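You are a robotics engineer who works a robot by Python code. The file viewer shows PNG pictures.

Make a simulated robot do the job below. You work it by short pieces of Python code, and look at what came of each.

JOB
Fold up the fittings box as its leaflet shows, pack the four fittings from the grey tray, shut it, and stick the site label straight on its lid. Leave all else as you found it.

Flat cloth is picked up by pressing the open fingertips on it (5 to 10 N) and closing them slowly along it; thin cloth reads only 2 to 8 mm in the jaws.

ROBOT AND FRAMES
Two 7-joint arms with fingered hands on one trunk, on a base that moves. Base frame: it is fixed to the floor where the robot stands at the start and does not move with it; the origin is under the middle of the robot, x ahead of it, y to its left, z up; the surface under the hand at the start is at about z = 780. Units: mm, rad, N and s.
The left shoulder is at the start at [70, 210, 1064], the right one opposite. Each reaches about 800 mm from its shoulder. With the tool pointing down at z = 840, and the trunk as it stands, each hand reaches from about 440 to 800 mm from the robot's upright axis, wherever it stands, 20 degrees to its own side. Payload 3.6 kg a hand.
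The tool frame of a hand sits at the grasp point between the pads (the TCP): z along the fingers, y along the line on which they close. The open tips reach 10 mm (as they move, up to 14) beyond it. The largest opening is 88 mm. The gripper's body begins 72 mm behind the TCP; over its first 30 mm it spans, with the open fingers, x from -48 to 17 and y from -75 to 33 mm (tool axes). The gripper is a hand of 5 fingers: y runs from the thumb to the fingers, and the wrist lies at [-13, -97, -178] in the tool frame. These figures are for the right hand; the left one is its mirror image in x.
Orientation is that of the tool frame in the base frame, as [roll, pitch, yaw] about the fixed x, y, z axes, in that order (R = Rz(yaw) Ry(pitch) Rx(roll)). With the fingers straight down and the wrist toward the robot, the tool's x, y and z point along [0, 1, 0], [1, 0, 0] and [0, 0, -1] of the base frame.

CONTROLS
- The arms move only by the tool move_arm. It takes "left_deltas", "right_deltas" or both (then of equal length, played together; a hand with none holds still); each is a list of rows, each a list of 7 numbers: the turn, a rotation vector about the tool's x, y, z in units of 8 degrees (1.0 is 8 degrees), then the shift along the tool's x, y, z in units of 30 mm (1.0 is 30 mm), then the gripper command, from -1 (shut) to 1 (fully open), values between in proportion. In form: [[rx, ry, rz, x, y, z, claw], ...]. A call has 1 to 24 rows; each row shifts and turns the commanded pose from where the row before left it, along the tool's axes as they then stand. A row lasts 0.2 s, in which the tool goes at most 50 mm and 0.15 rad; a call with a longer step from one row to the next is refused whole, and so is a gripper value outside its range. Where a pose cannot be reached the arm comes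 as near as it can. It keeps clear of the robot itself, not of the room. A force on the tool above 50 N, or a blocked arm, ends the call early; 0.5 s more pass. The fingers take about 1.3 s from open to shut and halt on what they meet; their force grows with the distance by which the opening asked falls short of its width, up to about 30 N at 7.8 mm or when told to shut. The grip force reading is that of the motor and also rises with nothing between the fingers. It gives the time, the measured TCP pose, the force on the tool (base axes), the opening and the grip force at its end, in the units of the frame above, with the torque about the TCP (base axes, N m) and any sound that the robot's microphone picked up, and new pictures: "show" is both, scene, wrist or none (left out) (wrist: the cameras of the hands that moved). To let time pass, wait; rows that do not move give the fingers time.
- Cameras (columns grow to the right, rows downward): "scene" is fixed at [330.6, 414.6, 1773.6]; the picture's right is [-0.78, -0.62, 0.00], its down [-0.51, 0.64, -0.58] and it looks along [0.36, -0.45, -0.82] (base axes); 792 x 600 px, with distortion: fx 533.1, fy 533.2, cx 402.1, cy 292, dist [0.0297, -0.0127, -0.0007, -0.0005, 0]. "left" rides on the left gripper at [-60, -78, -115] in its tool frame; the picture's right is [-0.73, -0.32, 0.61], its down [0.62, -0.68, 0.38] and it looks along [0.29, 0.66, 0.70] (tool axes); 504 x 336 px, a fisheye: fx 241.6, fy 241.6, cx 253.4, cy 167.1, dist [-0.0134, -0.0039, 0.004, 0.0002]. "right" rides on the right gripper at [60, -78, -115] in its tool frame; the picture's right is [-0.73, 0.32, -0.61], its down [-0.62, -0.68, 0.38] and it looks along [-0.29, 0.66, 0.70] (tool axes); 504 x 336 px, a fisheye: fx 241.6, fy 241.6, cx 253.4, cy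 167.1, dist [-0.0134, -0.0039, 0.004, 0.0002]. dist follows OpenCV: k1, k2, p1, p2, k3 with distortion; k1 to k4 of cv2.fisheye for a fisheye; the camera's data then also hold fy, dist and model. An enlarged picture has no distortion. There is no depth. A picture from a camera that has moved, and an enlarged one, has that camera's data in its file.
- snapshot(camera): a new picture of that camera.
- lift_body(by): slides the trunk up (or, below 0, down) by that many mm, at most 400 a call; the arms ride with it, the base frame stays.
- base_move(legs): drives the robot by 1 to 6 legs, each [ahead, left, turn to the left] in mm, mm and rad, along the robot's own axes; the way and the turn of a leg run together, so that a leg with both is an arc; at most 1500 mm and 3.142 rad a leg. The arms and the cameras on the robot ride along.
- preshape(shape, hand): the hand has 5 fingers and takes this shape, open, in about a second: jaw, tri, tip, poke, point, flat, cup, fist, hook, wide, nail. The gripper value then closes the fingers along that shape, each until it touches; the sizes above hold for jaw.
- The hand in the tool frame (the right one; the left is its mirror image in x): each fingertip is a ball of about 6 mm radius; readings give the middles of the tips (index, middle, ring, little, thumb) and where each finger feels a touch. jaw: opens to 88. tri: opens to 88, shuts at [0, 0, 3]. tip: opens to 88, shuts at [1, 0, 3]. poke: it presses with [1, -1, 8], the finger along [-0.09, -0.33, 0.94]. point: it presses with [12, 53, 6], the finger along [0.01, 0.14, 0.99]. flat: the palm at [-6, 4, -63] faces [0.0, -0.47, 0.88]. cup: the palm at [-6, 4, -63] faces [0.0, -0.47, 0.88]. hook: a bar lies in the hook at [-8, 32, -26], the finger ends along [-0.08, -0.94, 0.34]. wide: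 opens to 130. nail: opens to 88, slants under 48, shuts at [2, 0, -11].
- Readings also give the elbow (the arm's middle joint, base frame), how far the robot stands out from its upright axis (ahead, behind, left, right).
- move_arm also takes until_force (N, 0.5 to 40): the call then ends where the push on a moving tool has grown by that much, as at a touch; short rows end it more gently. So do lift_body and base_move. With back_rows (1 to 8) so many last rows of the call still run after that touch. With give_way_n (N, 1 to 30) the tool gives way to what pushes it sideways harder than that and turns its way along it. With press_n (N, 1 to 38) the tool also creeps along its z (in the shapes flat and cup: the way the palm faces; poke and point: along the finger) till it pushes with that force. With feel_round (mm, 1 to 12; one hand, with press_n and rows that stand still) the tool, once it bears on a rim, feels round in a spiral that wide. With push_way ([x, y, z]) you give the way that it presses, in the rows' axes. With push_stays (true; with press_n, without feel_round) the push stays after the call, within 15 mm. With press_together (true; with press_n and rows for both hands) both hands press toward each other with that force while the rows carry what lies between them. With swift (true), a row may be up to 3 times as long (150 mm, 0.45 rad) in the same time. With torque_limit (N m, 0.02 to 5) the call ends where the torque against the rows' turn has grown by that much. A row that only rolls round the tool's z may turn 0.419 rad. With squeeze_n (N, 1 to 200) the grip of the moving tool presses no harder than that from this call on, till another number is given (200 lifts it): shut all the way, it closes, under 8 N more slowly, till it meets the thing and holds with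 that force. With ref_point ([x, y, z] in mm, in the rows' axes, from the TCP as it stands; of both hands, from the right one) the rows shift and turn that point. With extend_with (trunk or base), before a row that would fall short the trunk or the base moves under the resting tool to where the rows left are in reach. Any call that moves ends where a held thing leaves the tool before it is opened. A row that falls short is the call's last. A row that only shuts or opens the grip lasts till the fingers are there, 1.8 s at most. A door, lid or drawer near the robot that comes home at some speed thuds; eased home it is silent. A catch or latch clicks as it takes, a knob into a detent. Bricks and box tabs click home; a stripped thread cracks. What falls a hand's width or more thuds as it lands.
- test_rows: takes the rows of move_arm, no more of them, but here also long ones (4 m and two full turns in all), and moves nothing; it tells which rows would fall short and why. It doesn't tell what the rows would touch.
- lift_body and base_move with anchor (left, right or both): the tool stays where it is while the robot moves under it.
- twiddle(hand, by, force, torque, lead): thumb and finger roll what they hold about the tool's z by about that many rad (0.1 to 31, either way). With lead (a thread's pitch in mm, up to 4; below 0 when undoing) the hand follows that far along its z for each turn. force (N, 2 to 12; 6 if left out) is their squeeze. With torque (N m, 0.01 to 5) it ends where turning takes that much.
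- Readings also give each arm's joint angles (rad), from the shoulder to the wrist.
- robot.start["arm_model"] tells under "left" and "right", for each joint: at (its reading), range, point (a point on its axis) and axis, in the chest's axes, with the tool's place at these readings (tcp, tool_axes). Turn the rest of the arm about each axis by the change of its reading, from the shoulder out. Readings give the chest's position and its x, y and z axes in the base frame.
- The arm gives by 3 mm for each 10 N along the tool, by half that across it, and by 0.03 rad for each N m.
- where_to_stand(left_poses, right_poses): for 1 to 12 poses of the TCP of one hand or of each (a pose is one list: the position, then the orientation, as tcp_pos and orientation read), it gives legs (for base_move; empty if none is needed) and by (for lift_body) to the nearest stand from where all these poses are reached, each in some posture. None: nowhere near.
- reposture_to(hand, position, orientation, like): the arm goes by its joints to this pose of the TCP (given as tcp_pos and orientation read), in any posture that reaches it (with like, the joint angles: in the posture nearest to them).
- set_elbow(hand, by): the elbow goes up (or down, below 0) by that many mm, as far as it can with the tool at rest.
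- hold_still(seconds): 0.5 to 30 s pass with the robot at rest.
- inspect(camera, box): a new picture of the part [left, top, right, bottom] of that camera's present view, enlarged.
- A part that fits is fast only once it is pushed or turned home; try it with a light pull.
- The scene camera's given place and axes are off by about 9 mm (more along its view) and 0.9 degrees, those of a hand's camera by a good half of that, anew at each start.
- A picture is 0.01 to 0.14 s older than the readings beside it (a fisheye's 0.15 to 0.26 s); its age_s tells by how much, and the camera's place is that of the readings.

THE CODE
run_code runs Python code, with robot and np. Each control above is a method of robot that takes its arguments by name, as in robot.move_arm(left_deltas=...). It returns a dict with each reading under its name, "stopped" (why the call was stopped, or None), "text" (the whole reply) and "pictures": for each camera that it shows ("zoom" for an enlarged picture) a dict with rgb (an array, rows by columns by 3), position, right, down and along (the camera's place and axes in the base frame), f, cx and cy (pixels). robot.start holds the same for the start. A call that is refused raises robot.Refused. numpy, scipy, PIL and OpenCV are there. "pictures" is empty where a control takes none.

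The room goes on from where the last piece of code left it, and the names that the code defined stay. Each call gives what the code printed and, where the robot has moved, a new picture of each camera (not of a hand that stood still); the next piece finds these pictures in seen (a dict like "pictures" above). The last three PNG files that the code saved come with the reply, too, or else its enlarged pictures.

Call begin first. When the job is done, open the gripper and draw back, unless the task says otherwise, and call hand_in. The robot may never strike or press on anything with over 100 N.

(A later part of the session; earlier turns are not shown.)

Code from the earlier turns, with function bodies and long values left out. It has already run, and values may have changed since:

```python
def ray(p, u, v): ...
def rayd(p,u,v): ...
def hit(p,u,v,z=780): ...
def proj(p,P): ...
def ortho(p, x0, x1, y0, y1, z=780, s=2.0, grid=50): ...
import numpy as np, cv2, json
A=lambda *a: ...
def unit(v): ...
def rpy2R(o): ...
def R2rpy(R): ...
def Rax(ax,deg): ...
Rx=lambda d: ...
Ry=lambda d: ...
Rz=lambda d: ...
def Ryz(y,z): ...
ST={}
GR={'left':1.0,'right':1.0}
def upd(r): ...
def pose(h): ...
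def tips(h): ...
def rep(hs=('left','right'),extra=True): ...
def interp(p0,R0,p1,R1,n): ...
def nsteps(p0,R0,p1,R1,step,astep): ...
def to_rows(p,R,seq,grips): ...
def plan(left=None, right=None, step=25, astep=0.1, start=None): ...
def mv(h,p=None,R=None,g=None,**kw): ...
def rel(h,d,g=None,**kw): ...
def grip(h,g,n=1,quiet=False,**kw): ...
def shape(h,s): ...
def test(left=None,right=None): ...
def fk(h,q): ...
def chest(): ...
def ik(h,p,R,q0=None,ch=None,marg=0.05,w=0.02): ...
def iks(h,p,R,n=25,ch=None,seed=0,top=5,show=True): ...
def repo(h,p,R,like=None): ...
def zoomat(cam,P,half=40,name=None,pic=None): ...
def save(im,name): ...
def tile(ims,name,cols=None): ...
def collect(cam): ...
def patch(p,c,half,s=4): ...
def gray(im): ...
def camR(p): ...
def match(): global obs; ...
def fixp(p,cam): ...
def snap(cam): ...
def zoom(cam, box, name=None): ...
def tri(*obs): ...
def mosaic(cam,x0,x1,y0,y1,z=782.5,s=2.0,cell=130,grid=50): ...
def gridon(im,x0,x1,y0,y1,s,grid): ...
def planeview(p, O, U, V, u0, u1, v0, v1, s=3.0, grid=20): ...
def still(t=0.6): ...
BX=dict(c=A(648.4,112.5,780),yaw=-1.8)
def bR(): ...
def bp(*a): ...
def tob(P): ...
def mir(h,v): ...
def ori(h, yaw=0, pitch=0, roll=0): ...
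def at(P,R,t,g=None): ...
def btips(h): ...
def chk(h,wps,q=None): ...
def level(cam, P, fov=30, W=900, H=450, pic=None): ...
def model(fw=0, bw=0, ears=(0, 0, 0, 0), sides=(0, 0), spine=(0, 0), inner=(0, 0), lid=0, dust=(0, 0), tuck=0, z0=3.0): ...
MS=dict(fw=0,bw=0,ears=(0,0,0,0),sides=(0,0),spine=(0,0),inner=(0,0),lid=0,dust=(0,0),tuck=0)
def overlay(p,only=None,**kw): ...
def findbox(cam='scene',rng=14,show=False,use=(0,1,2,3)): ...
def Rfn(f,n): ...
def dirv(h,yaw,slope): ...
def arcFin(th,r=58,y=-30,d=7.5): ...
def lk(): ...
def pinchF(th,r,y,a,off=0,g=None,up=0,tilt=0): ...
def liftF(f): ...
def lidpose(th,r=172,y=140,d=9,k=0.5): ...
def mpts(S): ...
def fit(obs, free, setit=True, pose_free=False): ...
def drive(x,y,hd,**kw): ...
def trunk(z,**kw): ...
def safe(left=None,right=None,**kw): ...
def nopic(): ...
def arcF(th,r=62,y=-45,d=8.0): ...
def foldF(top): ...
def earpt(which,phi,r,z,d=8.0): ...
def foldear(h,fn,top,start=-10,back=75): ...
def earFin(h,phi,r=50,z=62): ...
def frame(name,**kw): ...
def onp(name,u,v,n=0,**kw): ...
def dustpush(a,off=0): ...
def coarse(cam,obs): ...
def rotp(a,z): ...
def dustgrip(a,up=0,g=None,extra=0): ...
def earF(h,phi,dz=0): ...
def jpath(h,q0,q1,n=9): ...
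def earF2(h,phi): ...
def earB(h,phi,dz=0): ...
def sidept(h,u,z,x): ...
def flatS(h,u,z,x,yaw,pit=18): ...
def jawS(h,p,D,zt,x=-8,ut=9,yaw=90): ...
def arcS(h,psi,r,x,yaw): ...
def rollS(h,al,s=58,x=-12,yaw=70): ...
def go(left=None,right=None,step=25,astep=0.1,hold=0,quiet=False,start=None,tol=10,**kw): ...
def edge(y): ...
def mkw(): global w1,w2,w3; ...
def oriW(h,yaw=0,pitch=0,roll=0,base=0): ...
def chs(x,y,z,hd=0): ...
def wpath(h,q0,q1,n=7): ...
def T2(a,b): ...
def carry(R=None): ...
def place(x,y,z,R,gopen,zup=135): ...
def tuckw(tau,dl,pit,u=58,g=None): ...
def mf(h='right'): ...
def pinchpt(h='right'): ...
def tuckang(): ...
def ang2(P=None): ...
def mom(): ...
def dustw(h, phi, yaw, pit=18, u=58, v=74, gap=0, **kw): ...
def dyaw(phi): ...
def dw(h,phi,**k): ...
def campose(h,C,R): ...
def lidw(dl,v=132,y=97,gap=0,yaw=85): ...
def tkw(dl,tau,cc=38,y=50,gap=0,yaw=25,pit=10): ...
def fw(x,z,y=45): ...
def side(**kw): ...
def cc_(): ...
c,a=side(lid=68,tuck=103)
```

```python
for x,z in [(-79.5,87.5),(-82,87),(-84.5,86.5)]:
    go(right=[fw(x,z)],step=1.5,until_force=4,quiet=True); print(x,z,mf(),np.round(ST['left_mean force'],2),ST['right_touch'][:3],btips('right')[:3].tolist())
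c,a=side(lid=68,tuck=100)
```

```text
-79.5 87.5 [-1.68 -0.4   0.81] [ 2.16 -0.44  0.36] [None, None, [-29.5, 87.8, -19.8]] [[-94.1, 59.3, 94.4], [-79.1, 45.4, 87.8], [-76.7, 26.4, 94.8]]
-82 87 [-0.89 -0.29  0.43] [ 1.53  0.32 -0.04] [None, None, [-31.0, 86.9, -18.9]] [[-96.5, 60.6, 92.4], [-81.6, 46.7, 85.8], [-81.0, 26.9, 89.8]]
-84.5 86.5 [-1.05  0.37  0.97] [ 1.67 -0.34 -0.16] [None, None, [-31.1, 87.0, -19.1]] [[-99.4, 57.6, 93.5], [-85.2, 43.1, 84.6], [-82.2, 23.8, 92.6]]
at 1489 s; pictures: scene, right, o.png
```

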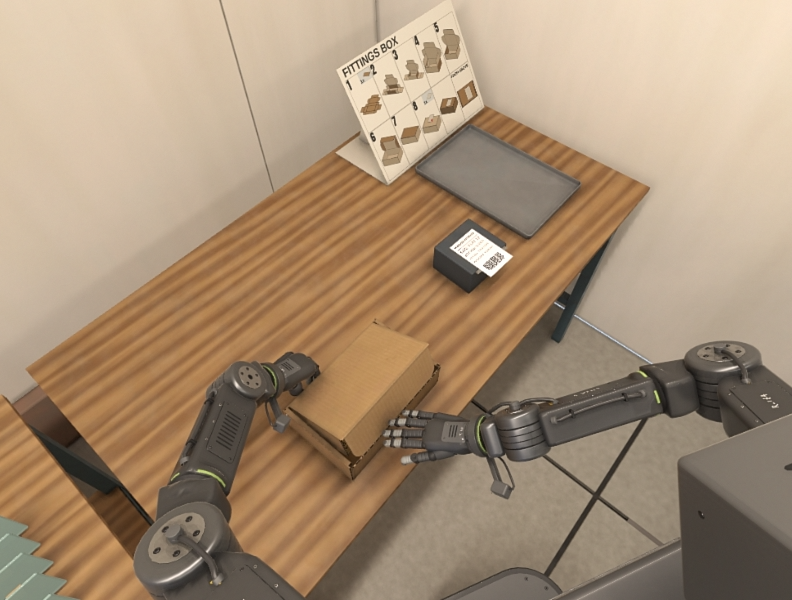

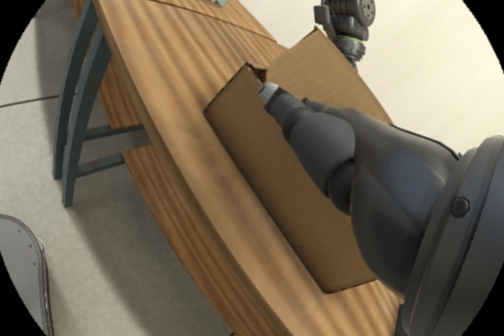

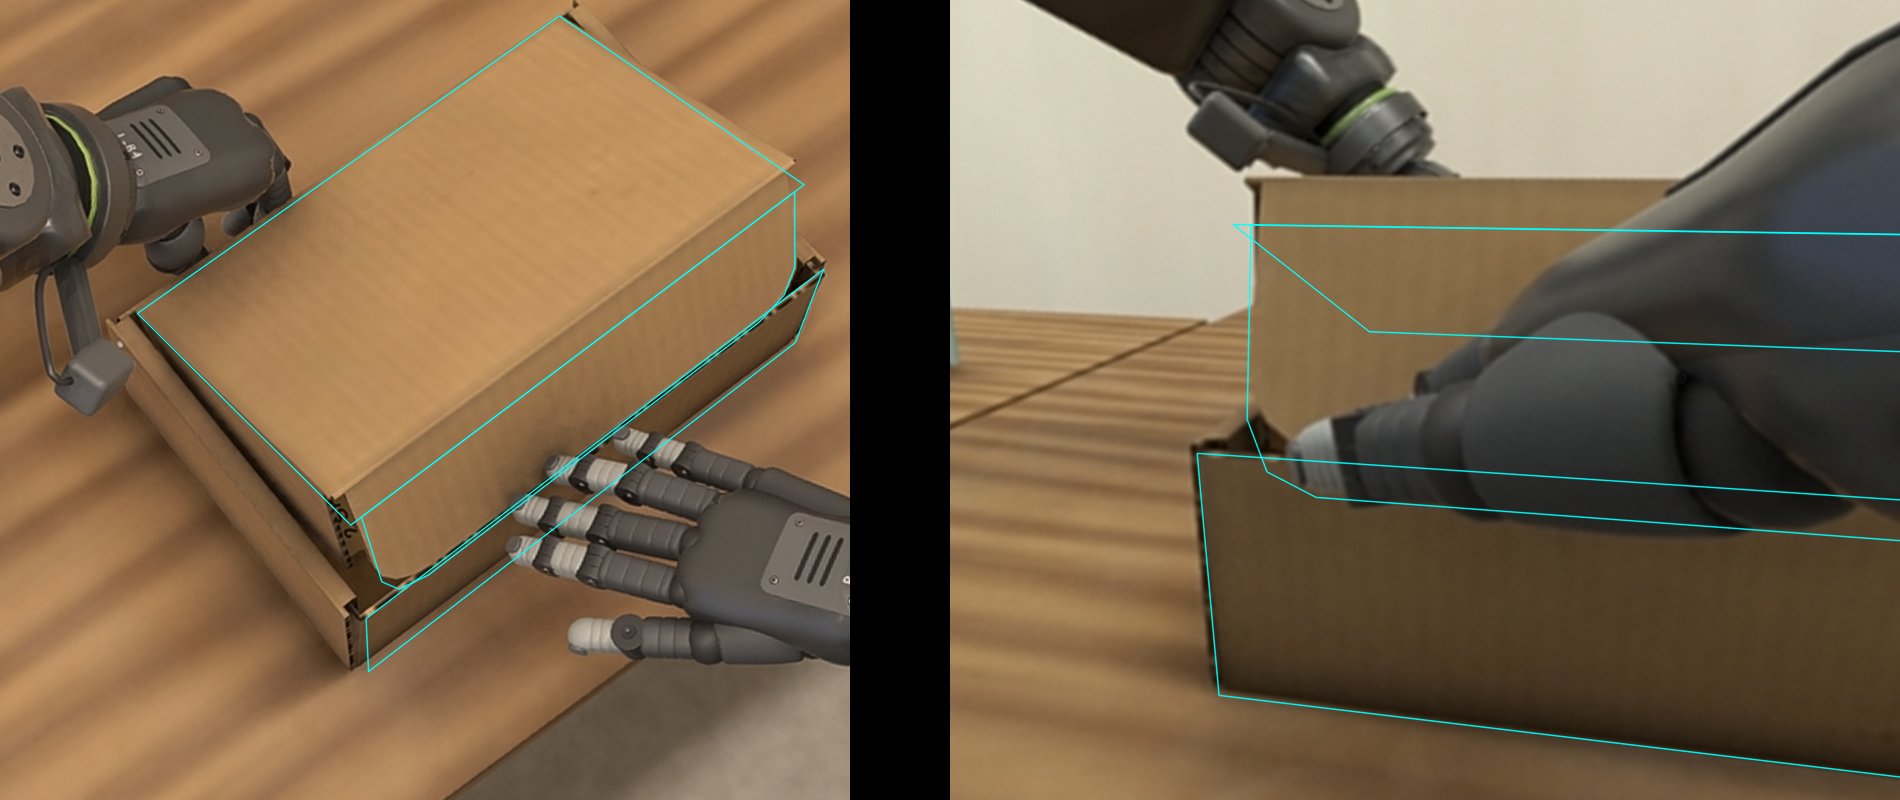

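```python
go(right=[fw(-82,95),fw(-78,115),fw(-82,128),fw(-100,140),fw(-140,170)],step=4,quiet=True)
shape('right','jaw')
still(1.5)
c=level('scene',bp(-20,30,100),fov=22,W=850,H=800); a=level('right',bp(-60,40,110),fov=75,W=950,H=800)
kw=dict(lid=51,tuck=82)
tile([overlay(c,['lid','tuck','front'],**kw),overlay(a,['lid','tuck','front'],**kw)],'o.png'); print(btips('right'))
```

```text
[[-178.    42.7  147.6]
 [-169.    31.7  148.2]
 [-162.3   18.9  150.3]
 [-161.9    4.8  166.6]
 [-261.3   -3.   133. ]]
at 1499 s; pictures: scene, right, o.png
```

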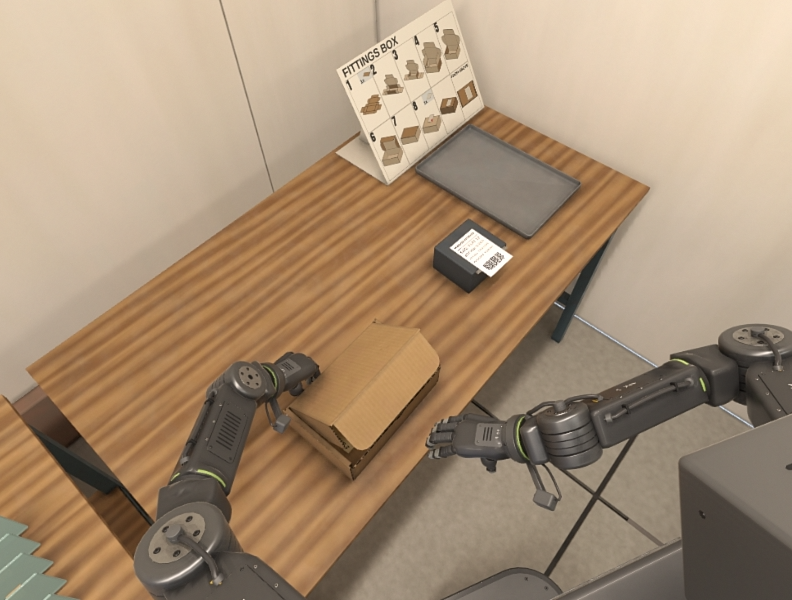

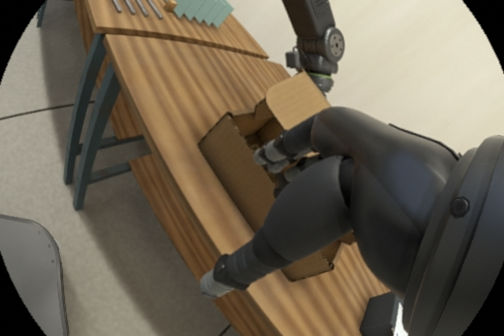

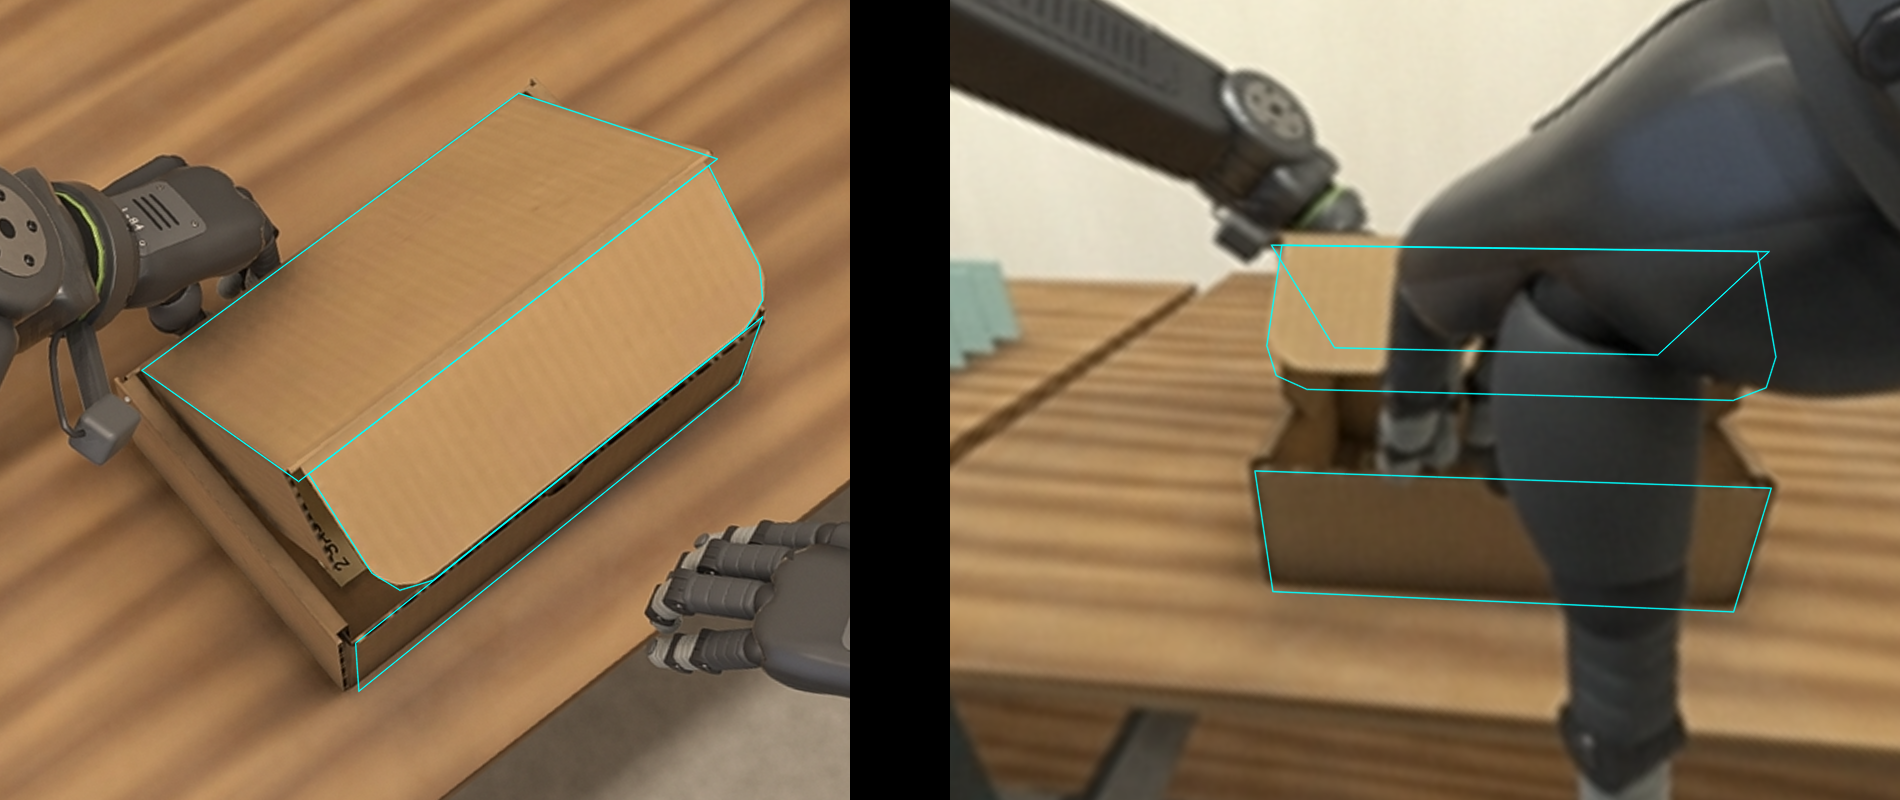

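```python
MS['lid']=50; MS['tuck']=80
fit([(c,289,473,'lid',2),(c,710,153,'lid',1),(c,351,642,'front',1),(c,116,381,'sL',1),(c,531,81,'back',1),(c,764,313,'front',2)],['lid','fw'],pose_free=True)
def Vw(Pf,Pt,y=48):
    Pf=A(Pf); Pt=A(Pt); d=Pf-Pt; D=np.linalg.norm(d); R=ori('right',0,np.degrees(np.arctan2(d[1],d[0]))); m=(Pf+Pt)/2
    return (bp(m[0],y,m[1])-2.5*R[:,2],R,float(np.clip((D-12.5)/44-1,-1,1)))
def PF(dl,gap=0,v=126):
    o,F=frame('lid',lid=dl); return tob(o+F@A(v,0,-7.4-gap))[[0,2]]
def PT(dl,tau,cc=48,gap=0):
    o,F=frame('tuck',lid=dl,tuck=tau); return tob(o+F@A(cc,0,-7.4-gap))[[0,2]]
va=Vw(PF(49,8),PT(49,80,52,12))
pre=(va[0]-va[1][:,2]*45,va[1],va[2])
vb=[Vw(PF(52),PT(52,80,50)),Vw(PF(54),PT(54,90)),Vw(PF(57),PT(57,101))]
vc=[Vw(PF(d),PT(d,102)) for d in (61,65,68)]
for w_ in [va]+vb+vc: print(np.round(tob(w_[0])),round(np.degrees(np.arcsin(w_[1][2,1]))),round(w_[2],2))
chk('right',[pre,va]+vb+vc)
safe(right=[(bp(-190,20,220),pre[1],pre[2]),pre,va],step=12,until_force=3)
still(0.6); print(btips('right'),PF(49,8),PT(49,80,52,12))
c,a=side()
```

```text
{'lid': 50.1, 'fw': 88.4, 'dx': 1.9, 'dy': 0.3, 'dyaw': -0.3} res [0.6 0.9 0.5 1.4 1.4 2.2]
[-48.  48. 173.] 6 0.67
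[-50.  48. 159.] 12 0.35
[-50.  48. 152.] 20 0.24
[-50.  48. 142.] 30 0.14
[-54.  48. 133.] 35 0.13
[-57.  48. 123.] 39 0.13
[-59.  48. 116.] 42 0.13
[1.13, 0.14, -1.4, 1.79, 0.5, -1.36, 1.07] err 0.0 0.0 marg 0.05 elb [ 319.  -67. 1124.] wr [ 484.  171. 1164.]
[1.06, 0.14, -1.46, 1.71, 0.42, -1.27, 1.08] err 0.0 0.0 marg 0.15 elb [ 311.  -61. 1105.] wr [ 489.  171. 1119.]
[1.01, 0.17, -1.5, 1.75, 0.25, -1.21, 1.14] err 0.0 0.0 marg 0.2 elb [ 298.  -66. 1089.] wr [ 470.  171. 1092.]
[0.94, 0.21, -1.53, 1.78, 0.04, -1.15, 1.23] err 0.0 0.0 marg 0.26 elb [ 283.  -68. 1073.] wr [ 451.  171. 1066.]
[0.85, 0.24, -1.56, 1.77, -0.27, -1.07, 1.36] err 0.0 0.0 marg 0.35 elb [ 262.  -67. 1051.] wr [ 430.  171. 1027.]
[0.8, 0.25, -1.58, 1.75, -0.44, -1.03, 1.44] err 0.0 0.0 marg 0.38 elb [ 249.  -65. 1040.] wr [ 418.  171. 1003.]
[0.76, 0.26, -1.6, 1.72, -0.59, -1.0, 1.53] err 0.0 0.0 marg 0.41 elb [ 239.  -62. 1030.] wr [409. 171. 981.]
[0.73, 0.26, -1.61, 1.69, -0.71, -0.99, 1.6] err 0.0 0.0 marg 0.43 elb [ 233.  -59. 1023.] wr [403. 171. 963.]
R p[606.9, 183.1, 951.4] o[3.027, -0.002, 1.576] F[0.0, 0.0, -0.3] w71.6 gf0.1
  > right joints allow a turn about the tool's z of: [1.222, -0.698]
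[[ -4.2  51.6 173.5]
 [ -2.5  38.5 174.1]
 [ -3.8  24.2 176.8]
 [ -7.9  11.3 187.6]
 [-88.   46.6 164.2]] [ -4.99 175.29] [-90.36 165.7 ]
at 1510 s; pictures: scene, right, o.png
```

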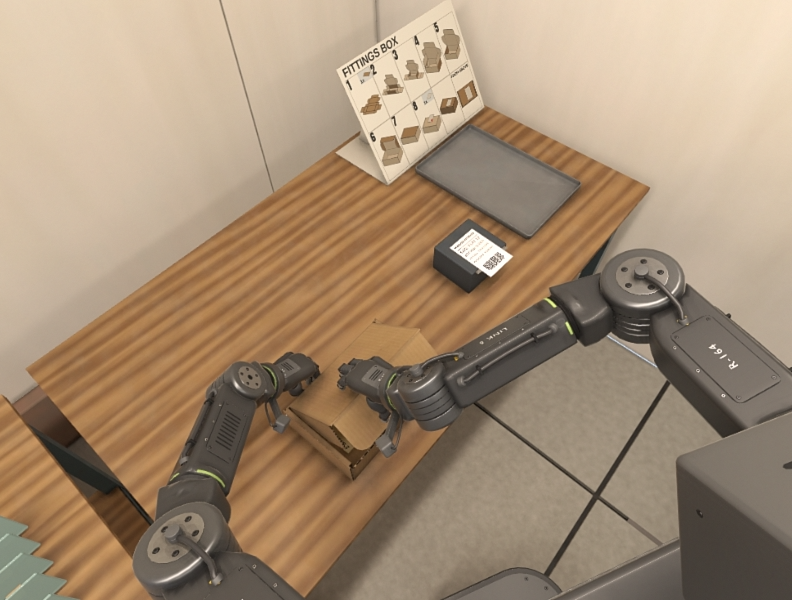

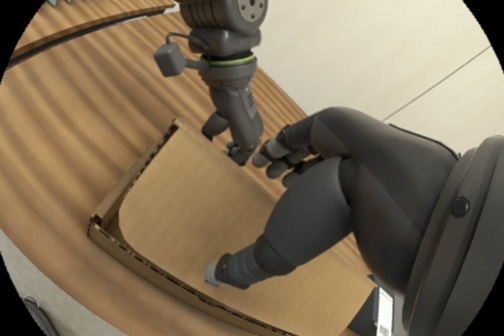

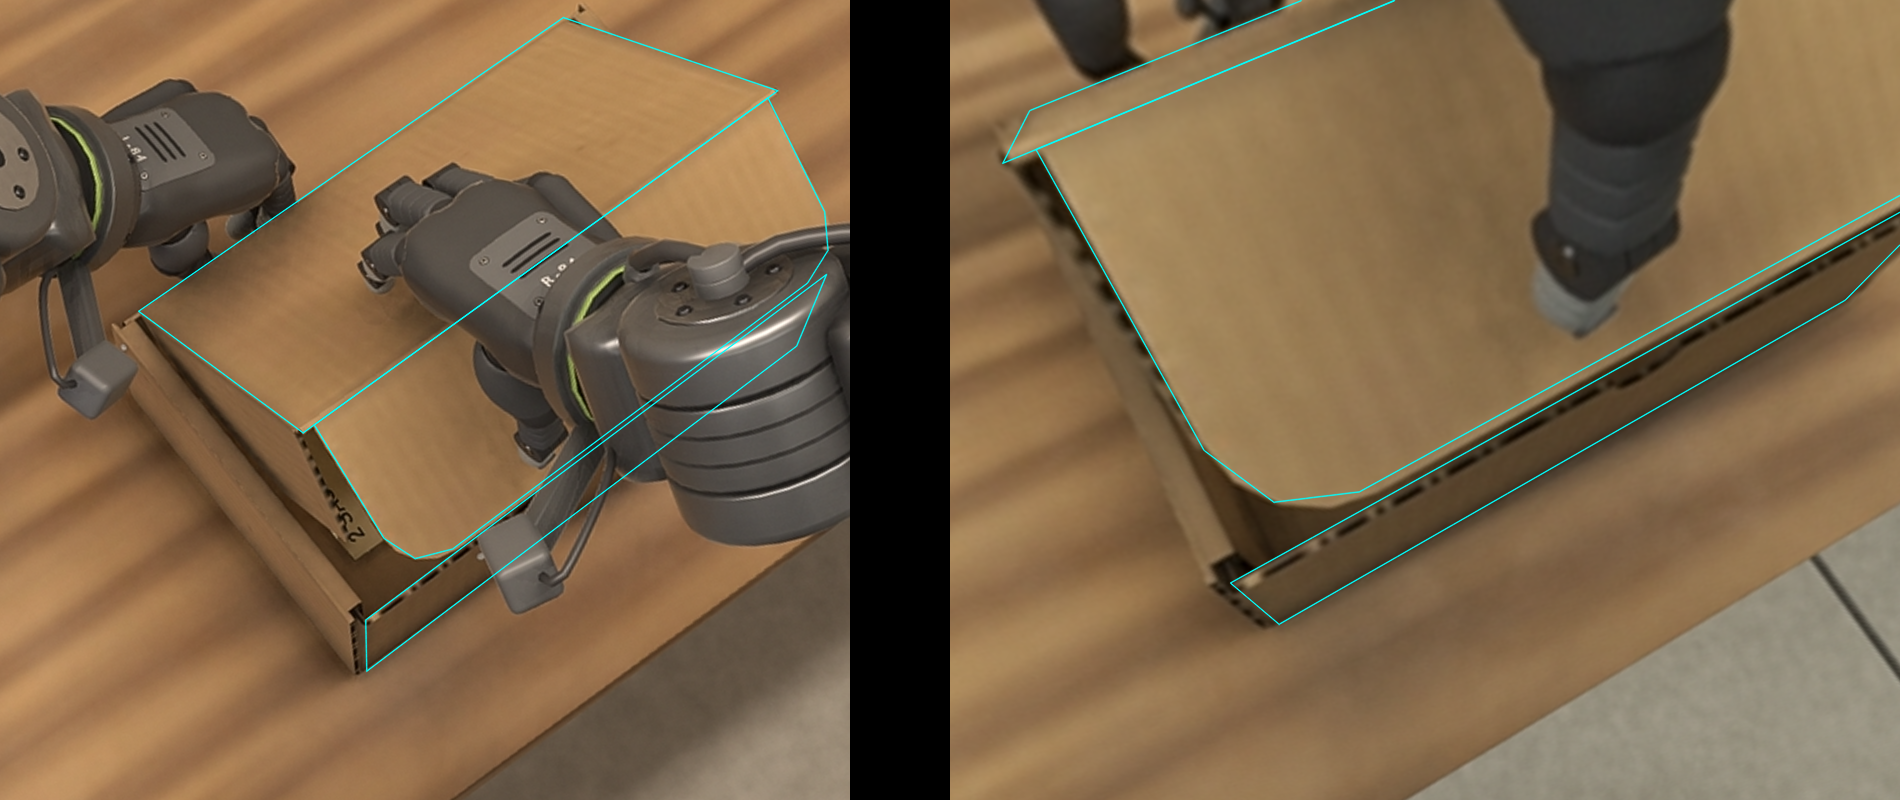

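```python
for w_ in vb:
    go(right=[w_],step=3,astep=0.04,until_force=8,quiet=True); print(mf(),np.round(ST['left_mean force'],2),[t is not None for t in ST['right_touch']],btips('right')[[1,4]].tolist())
print(PF(57),PT(57,101))
c,a=side(lid=57,tuck=101)
```

```text
[ 0.49 -0.34  0.09] [ 0.18  0.02 -0.35] [True, False, False, False, False] [[-14.2, 38.4, 164.2], [-85.9, 46.8, 148.9]]
[-0.99 -0.16  0.53] [ 0.39 -0.55  0.06] [False, False, False, False, True] [[-18.3, 40.0, 160.4], [-81.4, 49.3, 137.9]]
[-1.3   0.86  1.12] [ 0.57 -0.08 -0.21] [False, False, False, False, True] [[-23.3, 37.7, 156.5], [-76.6, 47.5, 125.1]]
[-21.64 155.83] [-75.67 124.23]
at 1517 s; pictures: scene, right, o.png
```

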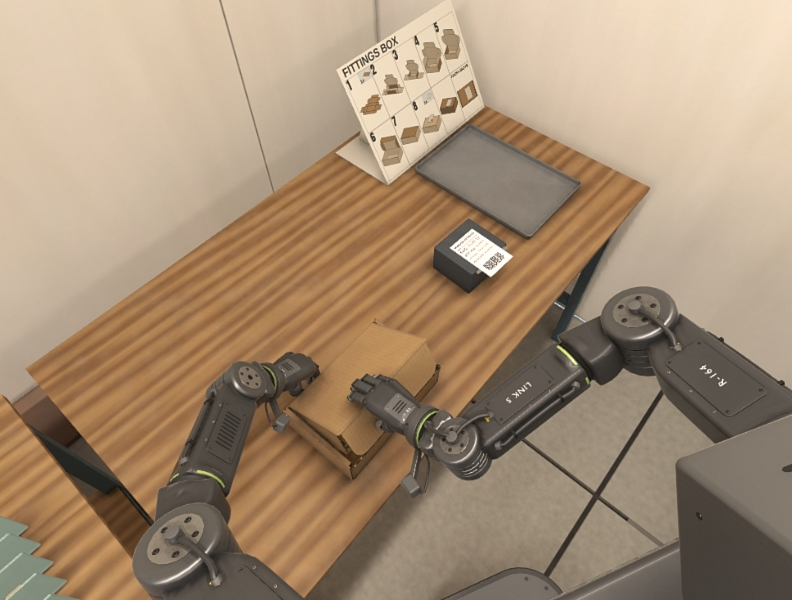

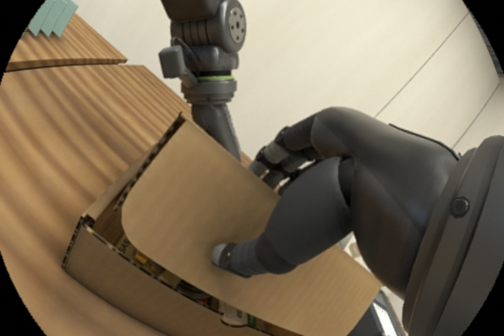

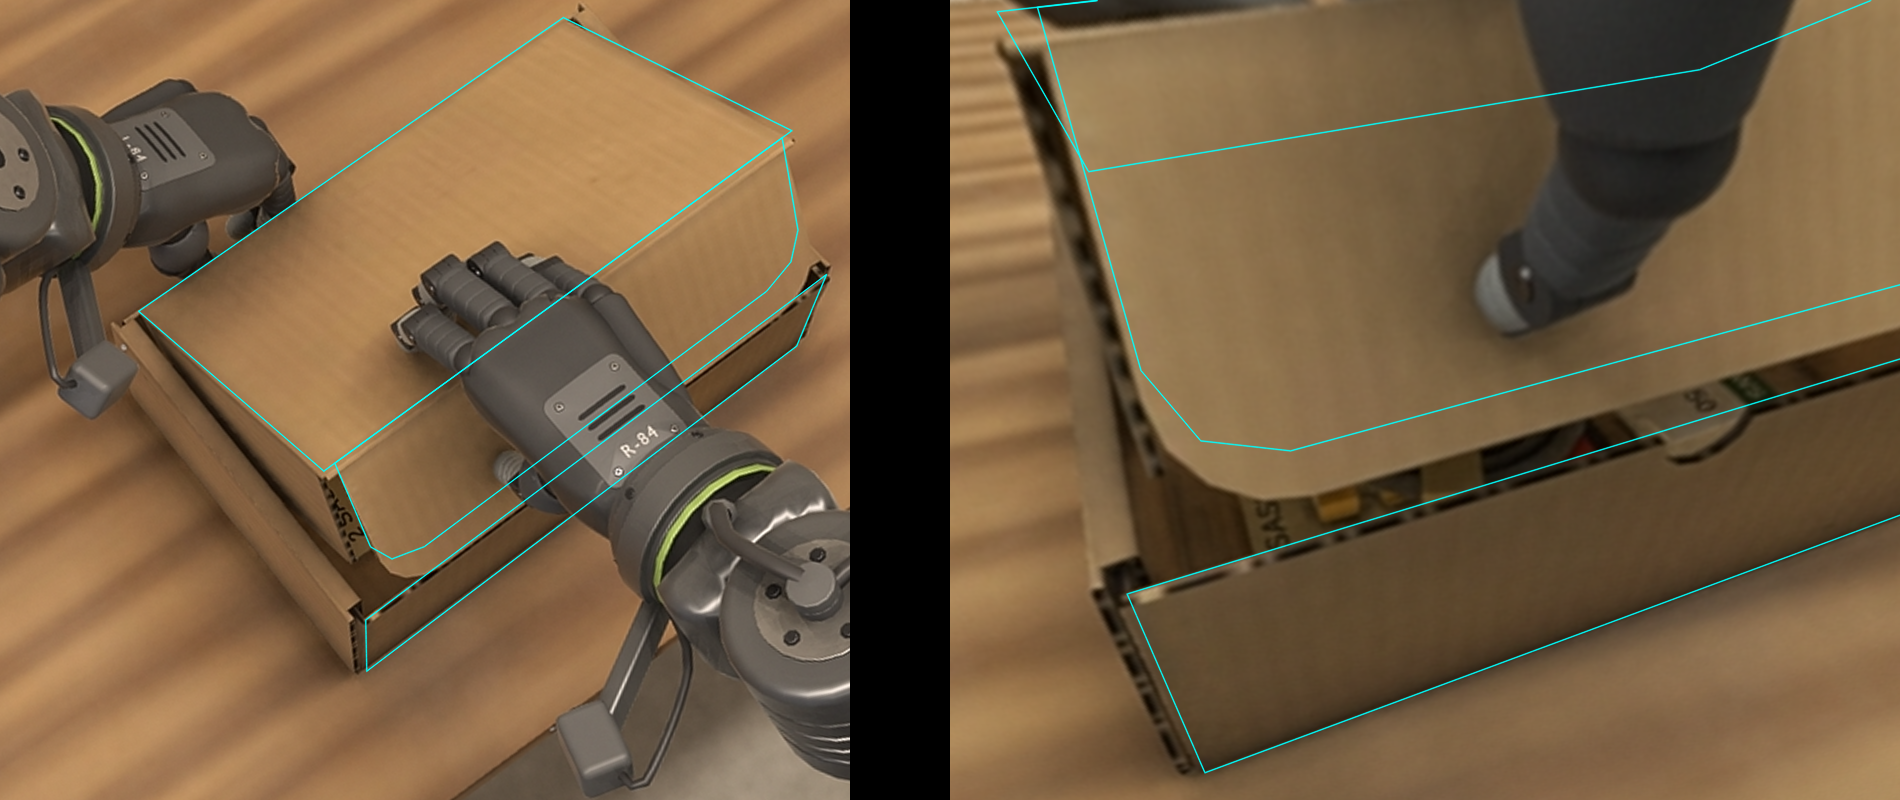

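```python
import inspect as _i
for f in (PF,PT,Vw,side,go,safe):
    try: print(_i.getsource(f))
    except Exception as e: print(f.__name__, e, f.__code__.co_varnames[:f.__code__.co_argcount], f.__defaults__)
print(MS, BX)
print(pose('right'), btips('right'))
print(pose('left'), btips('left'))
side(lid=59.5,tuck=95)
```

```text
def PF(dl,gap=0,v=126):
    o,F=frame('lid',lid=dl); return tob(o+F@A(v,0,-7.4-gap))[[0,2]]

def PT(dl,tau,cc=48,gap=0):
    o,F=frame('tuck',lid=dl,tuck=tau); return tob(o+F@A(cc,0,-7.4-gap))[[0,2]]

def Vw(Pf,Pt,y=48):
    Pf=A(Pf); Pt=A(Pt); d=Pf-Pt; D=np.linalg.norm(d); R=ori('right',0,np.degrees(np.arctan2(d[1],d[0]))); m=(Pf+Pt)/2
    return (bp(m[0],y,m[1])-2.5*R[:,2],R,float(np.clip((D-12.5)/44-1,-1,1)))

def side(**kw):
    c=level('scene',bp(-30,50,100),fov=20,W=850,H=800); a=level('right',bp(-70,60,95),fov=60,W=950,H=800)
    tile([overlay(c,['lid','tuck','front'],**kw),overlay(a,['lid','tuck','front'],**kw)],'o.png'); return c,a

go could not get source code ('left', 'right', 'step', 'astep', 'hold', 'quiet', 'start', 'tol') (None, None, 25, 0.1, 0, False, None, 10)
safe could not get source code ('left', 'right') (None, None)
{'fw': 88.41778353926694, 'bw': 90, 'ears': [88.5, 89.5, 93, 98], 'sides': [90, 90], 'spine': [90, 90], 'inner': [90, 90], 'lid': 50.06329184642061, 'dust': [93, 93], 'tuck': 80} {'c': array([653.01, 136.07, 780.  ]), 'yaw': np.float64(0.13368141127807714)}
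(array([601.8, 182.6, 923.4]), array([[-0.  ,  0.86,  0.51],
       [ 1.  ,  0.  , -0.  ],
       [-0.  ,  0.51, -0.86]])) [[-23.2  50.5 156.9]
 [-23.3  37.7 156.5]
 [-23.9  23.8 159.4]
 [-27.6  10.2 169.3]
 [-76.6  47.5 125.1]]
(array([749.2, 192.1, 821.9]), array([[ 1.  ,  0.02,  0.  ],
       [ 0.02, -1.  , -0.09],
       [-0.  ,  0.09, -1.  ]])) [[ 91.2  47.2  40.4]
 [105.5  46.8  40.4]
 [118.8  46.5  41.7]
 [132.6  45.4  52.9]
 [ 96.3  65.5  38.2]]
at 1517 s; pictures: o.png
```

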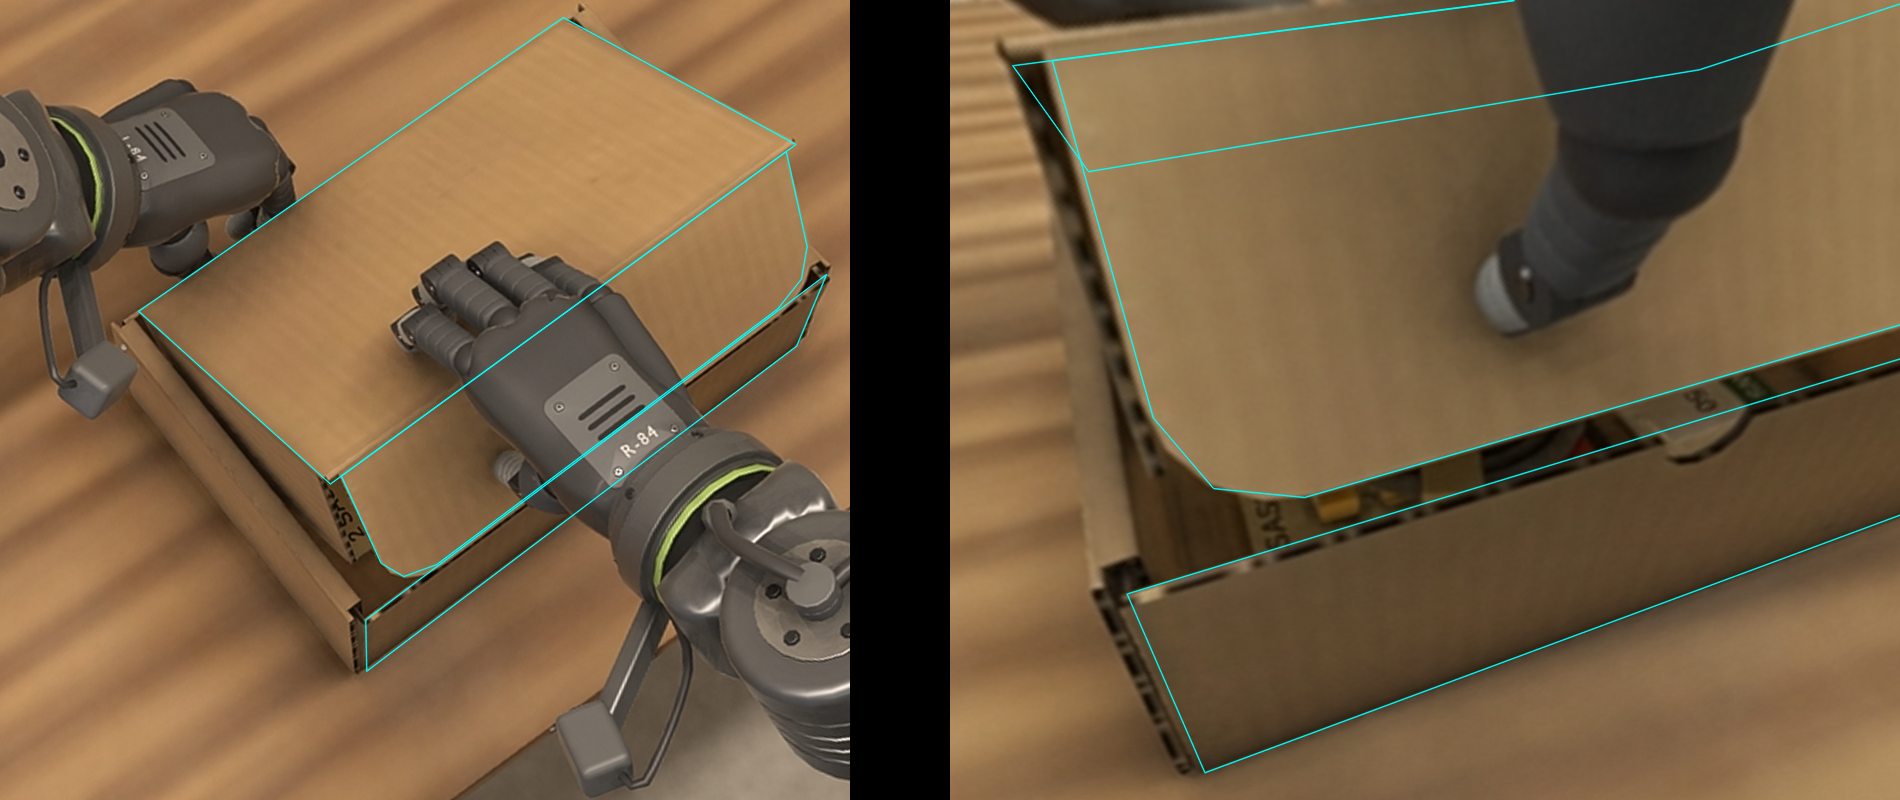

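```python
def edge(dl,tau,c=70):
    o,F=frame('tuck',lid=dl,tuck=tau); return tob(o+F@A(c,0,0))[[0,2]]
for dl in (57,59.5,61,63,65,68,72,76):
    print(dl,'PF',PF(dl).round(1),'corner',edge(dl,90,0).round(1),[ (t,edge(dl,t).round(1).tolist()) for t in (95,100,105)])
print([ (t,PT(59.5,t).round(1)) for t in (90,95,100,105)])
print([ (c,PT(59.5,95,c).round(1)) for c in (40,44,48)])
print(GR, ST['right'] if 'right' in ST else list(ST.keys()))
```

```text
57 PF [-21.6 155.8] corner [-50.8 166. ] [(95, [-83.7, 104.2]), (100, [-78.2, 101.5]), (105, [-72.5, 99.4])]
59.5 PF [-24.8 151.3] corner [-54.4 160.2] [(95, [-84.5, 97.0]), (100, [-78.9, 94.6]), (105, [-73.1, 92.7])]
61 PF [-26.6 148.6] corner [-56.4 156.6] [(95, [-84.9, 92.7]), (100, [-79.2, 90.4]), (105, [-73.4, 88.7])]
63 PF [-28.9 144.8] corner [-59.  151.8] [(95, [-85.2, 86.9]), (100, [-79.5, 84.9]), (105, [-73.6, 83.4])]
65 PF [-31.1 141. ] corner [-61.4 146.9] [(95, [-85.3, 81.1]), (100, [-79.5, 79.3]), (105, [-73.5, 78.0])]
68 PF [-34.1 135.1] corner [-64.6 139.4] [(95, [-85.1, 72.5]), (100, [-79.2, 71.0]), (105, [-73.2, 70.0])]
72 PF [-37.5 127. ] corner [-68.4 129.2] [(95, [-84.1, 61.0]), (100, [-78.1, 59.9]), (105, [-72.0, 59.3])]
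76 PF [-40.5 118.7] corner [-71.4 118.7] [(95, [-82.3, 49.6]), (100, [-76.2, 48.9]), (105, [-70.1, 48.8])]
[(90, array([-85.2, 122.6])), (95, array([-81.8, 120. ])), (100, array([-78.2, 117.8])), (105, array([-74.4, 115.9]))]
[(40, array([-78.3, 127.3])), (44, array([-80. , 123.6])), (48, array([-81.8, 120. ]))]
{'left': -0.85, 'right': 0.13851254091241127} ['stopped', 't', 'left_tcp_pos', 'left_orientation', 'left_force', 'left_moment', 'left_grip_width', 'left_gripper_force', 'left_shape', 'left_fingertips', 'left_joint angles', 'left_elbow', 'right_tcp_pos', 'right_orientation', 'right_force', 'right_moment', 'right_grip_width', 'right_gripper_force', 'right_shape', 'right_fingertips', 'right_joint angles', 'right_elbow', 'trunk travel left (down, up)', 'robot x, y, heading', 'stands out', 'chest position', 'chest axes', 'arm_model', 'text', "left joints allow a turn about the tool's z of", "right joints allow a turn about the tool's z of", 'left_mean force', 'right_mean force', 'left hand out of reach, approached as far as the arm can', 'left_touch', 'stopped in row 6 (left hand)', 'left_still pressing with', 'right_touch', 'right_still pressing with', 'stopped in row 11 (left hand)', 'right hand out of reach, approached as far as the arm can', 'stopped in row 3 (right hand)', 'stopped in row 5 (right hand)', 'heard', 'stopped in row 2 (left hand)', 'stopped in row 16 (left hand)', 'stopped in row 4 (right hand)', 'stopped in row 10 (right hand)', 'stopped in row 8 (right hand)', 'stopped in row 11 (right hand)']
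at 1517 s; pictures: none, as the robot has not moved
```

```python
off=A(2.5,-0.3)
def V2(d,t,gap=3,cc=42): return Vw(PF(d,gap),PT(d,t,cc)+off)
w=[V2(59.5,99),V2(59.5,103.5)]
print([(tob(x[0]).round(1),round(x[2],2)) for x in w], tob(pose('right')[0]))
safe(right=w,step=3,astep=0.03)
still(0.6); print(btips('right'), ST.get('right_touch'), mf('right'), mf('left'))
c,a=side(lid=59.5,tuck=103)
```

```text
[(array([-50. ,  48. , 140.9]), 0.06), (array([-48.7,  48. , 140. ]), 0.03)] [-51.11  46.65 143.4 ]
R p[605.4, 184.5, 921.0] o[2.556, -0.006, 1.573] F[-1.6, -0.8, 1.4] w42.5 gf1.1
  > left_touch: [[-13.8, 22.2, -33.1], -, -, -, -]
  > right_touch: [[5.1, 21.5, 5.9], -, -, -, [-0.4, -25.5, 6.3]]
  > right joints allow a turn about the tool's z of: [0.873, -4.189]
[[-22.7  53.2 153.1]
 [-22.   40.3 153.6]
 [-26.2  26.4 155.4]
 [-33.2  12.2 161.9]
 [-71.6  49.4 121.6]] [None, None, None, None, [0.4, -27.5, 7.2]] [-1.88 -0.49  1.22] [ 1.32 -0.75 -0.14]
at 1520 s; pictures: scene, right, o.png
```

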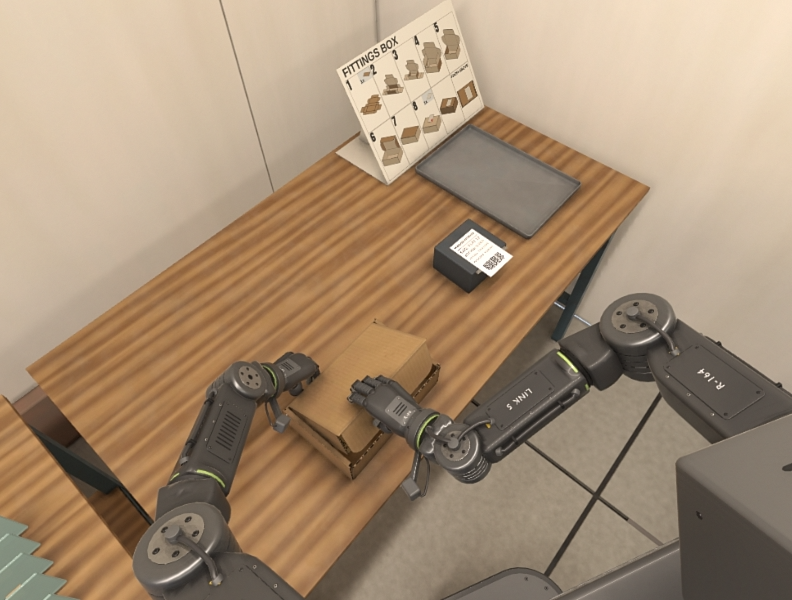

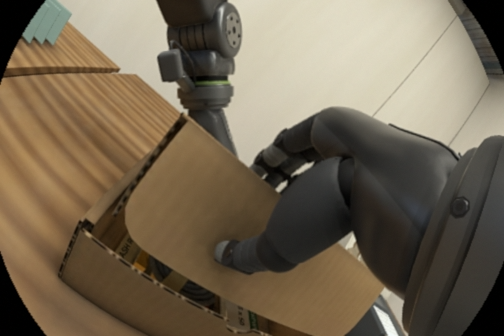

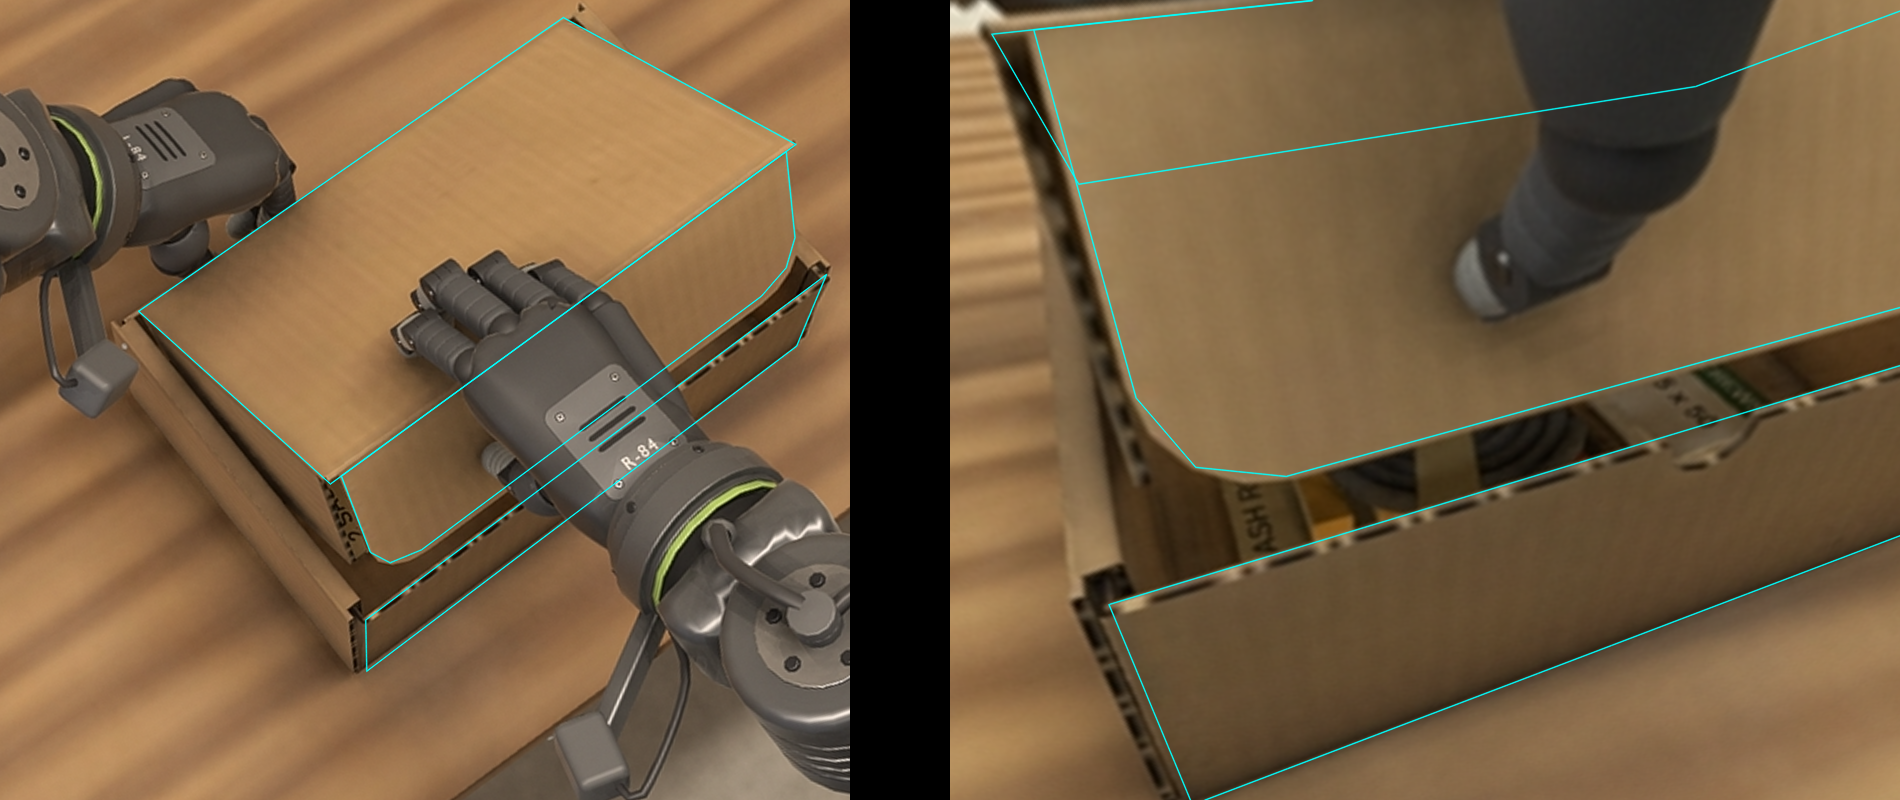

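```python
w=[V2(d,103.5)[:2] for d in (61,63,65,67)]
safe(right=w,step=3,astep=0.03)
still(0.6); print(btips('right'), ST.get('right_touch'), mf('right'), mf('left'))
c,a=side(lid=67,tuck=102.5)
```

```text
R p[594.8, 185.1, 904.2] o[2.414, 0.004, 1.575] F[-2.4, -0.8, 9.6] w46.1 gf2.7
  > left_touch: [[-12.8, 23.7, -33.2], -, -, -, -]
  > right_touch: [[5.3, 26.2, 4.8], [-8.7, 26.2, 5.6], [-22.7, 23.7, 2.1], [-36.0, 19.5, -7.3], [-3.6, -27.5, 6.9]]
  > right joints allow a turn about the tool's z of: [1.047, -3.142]
[[-33.1  53.2 141. ]
 [-33.1  40.6 141.6]
 [-36.1  26.4 142.9]
 [-45.8  13.1 148.4]
 [-77.9  47.7 103.5]] [[5.7, 25.6, 5.1], [-9.3, 25.8, 5.2], [-23.1, 25.3, 2.2], None, [-2.9, -26.6, 7.2]] [-2.82 -0.18  9.81] [ 2.41 -0.25 -0.52]
at 1524 s; pictures: scene, right, o.png
```

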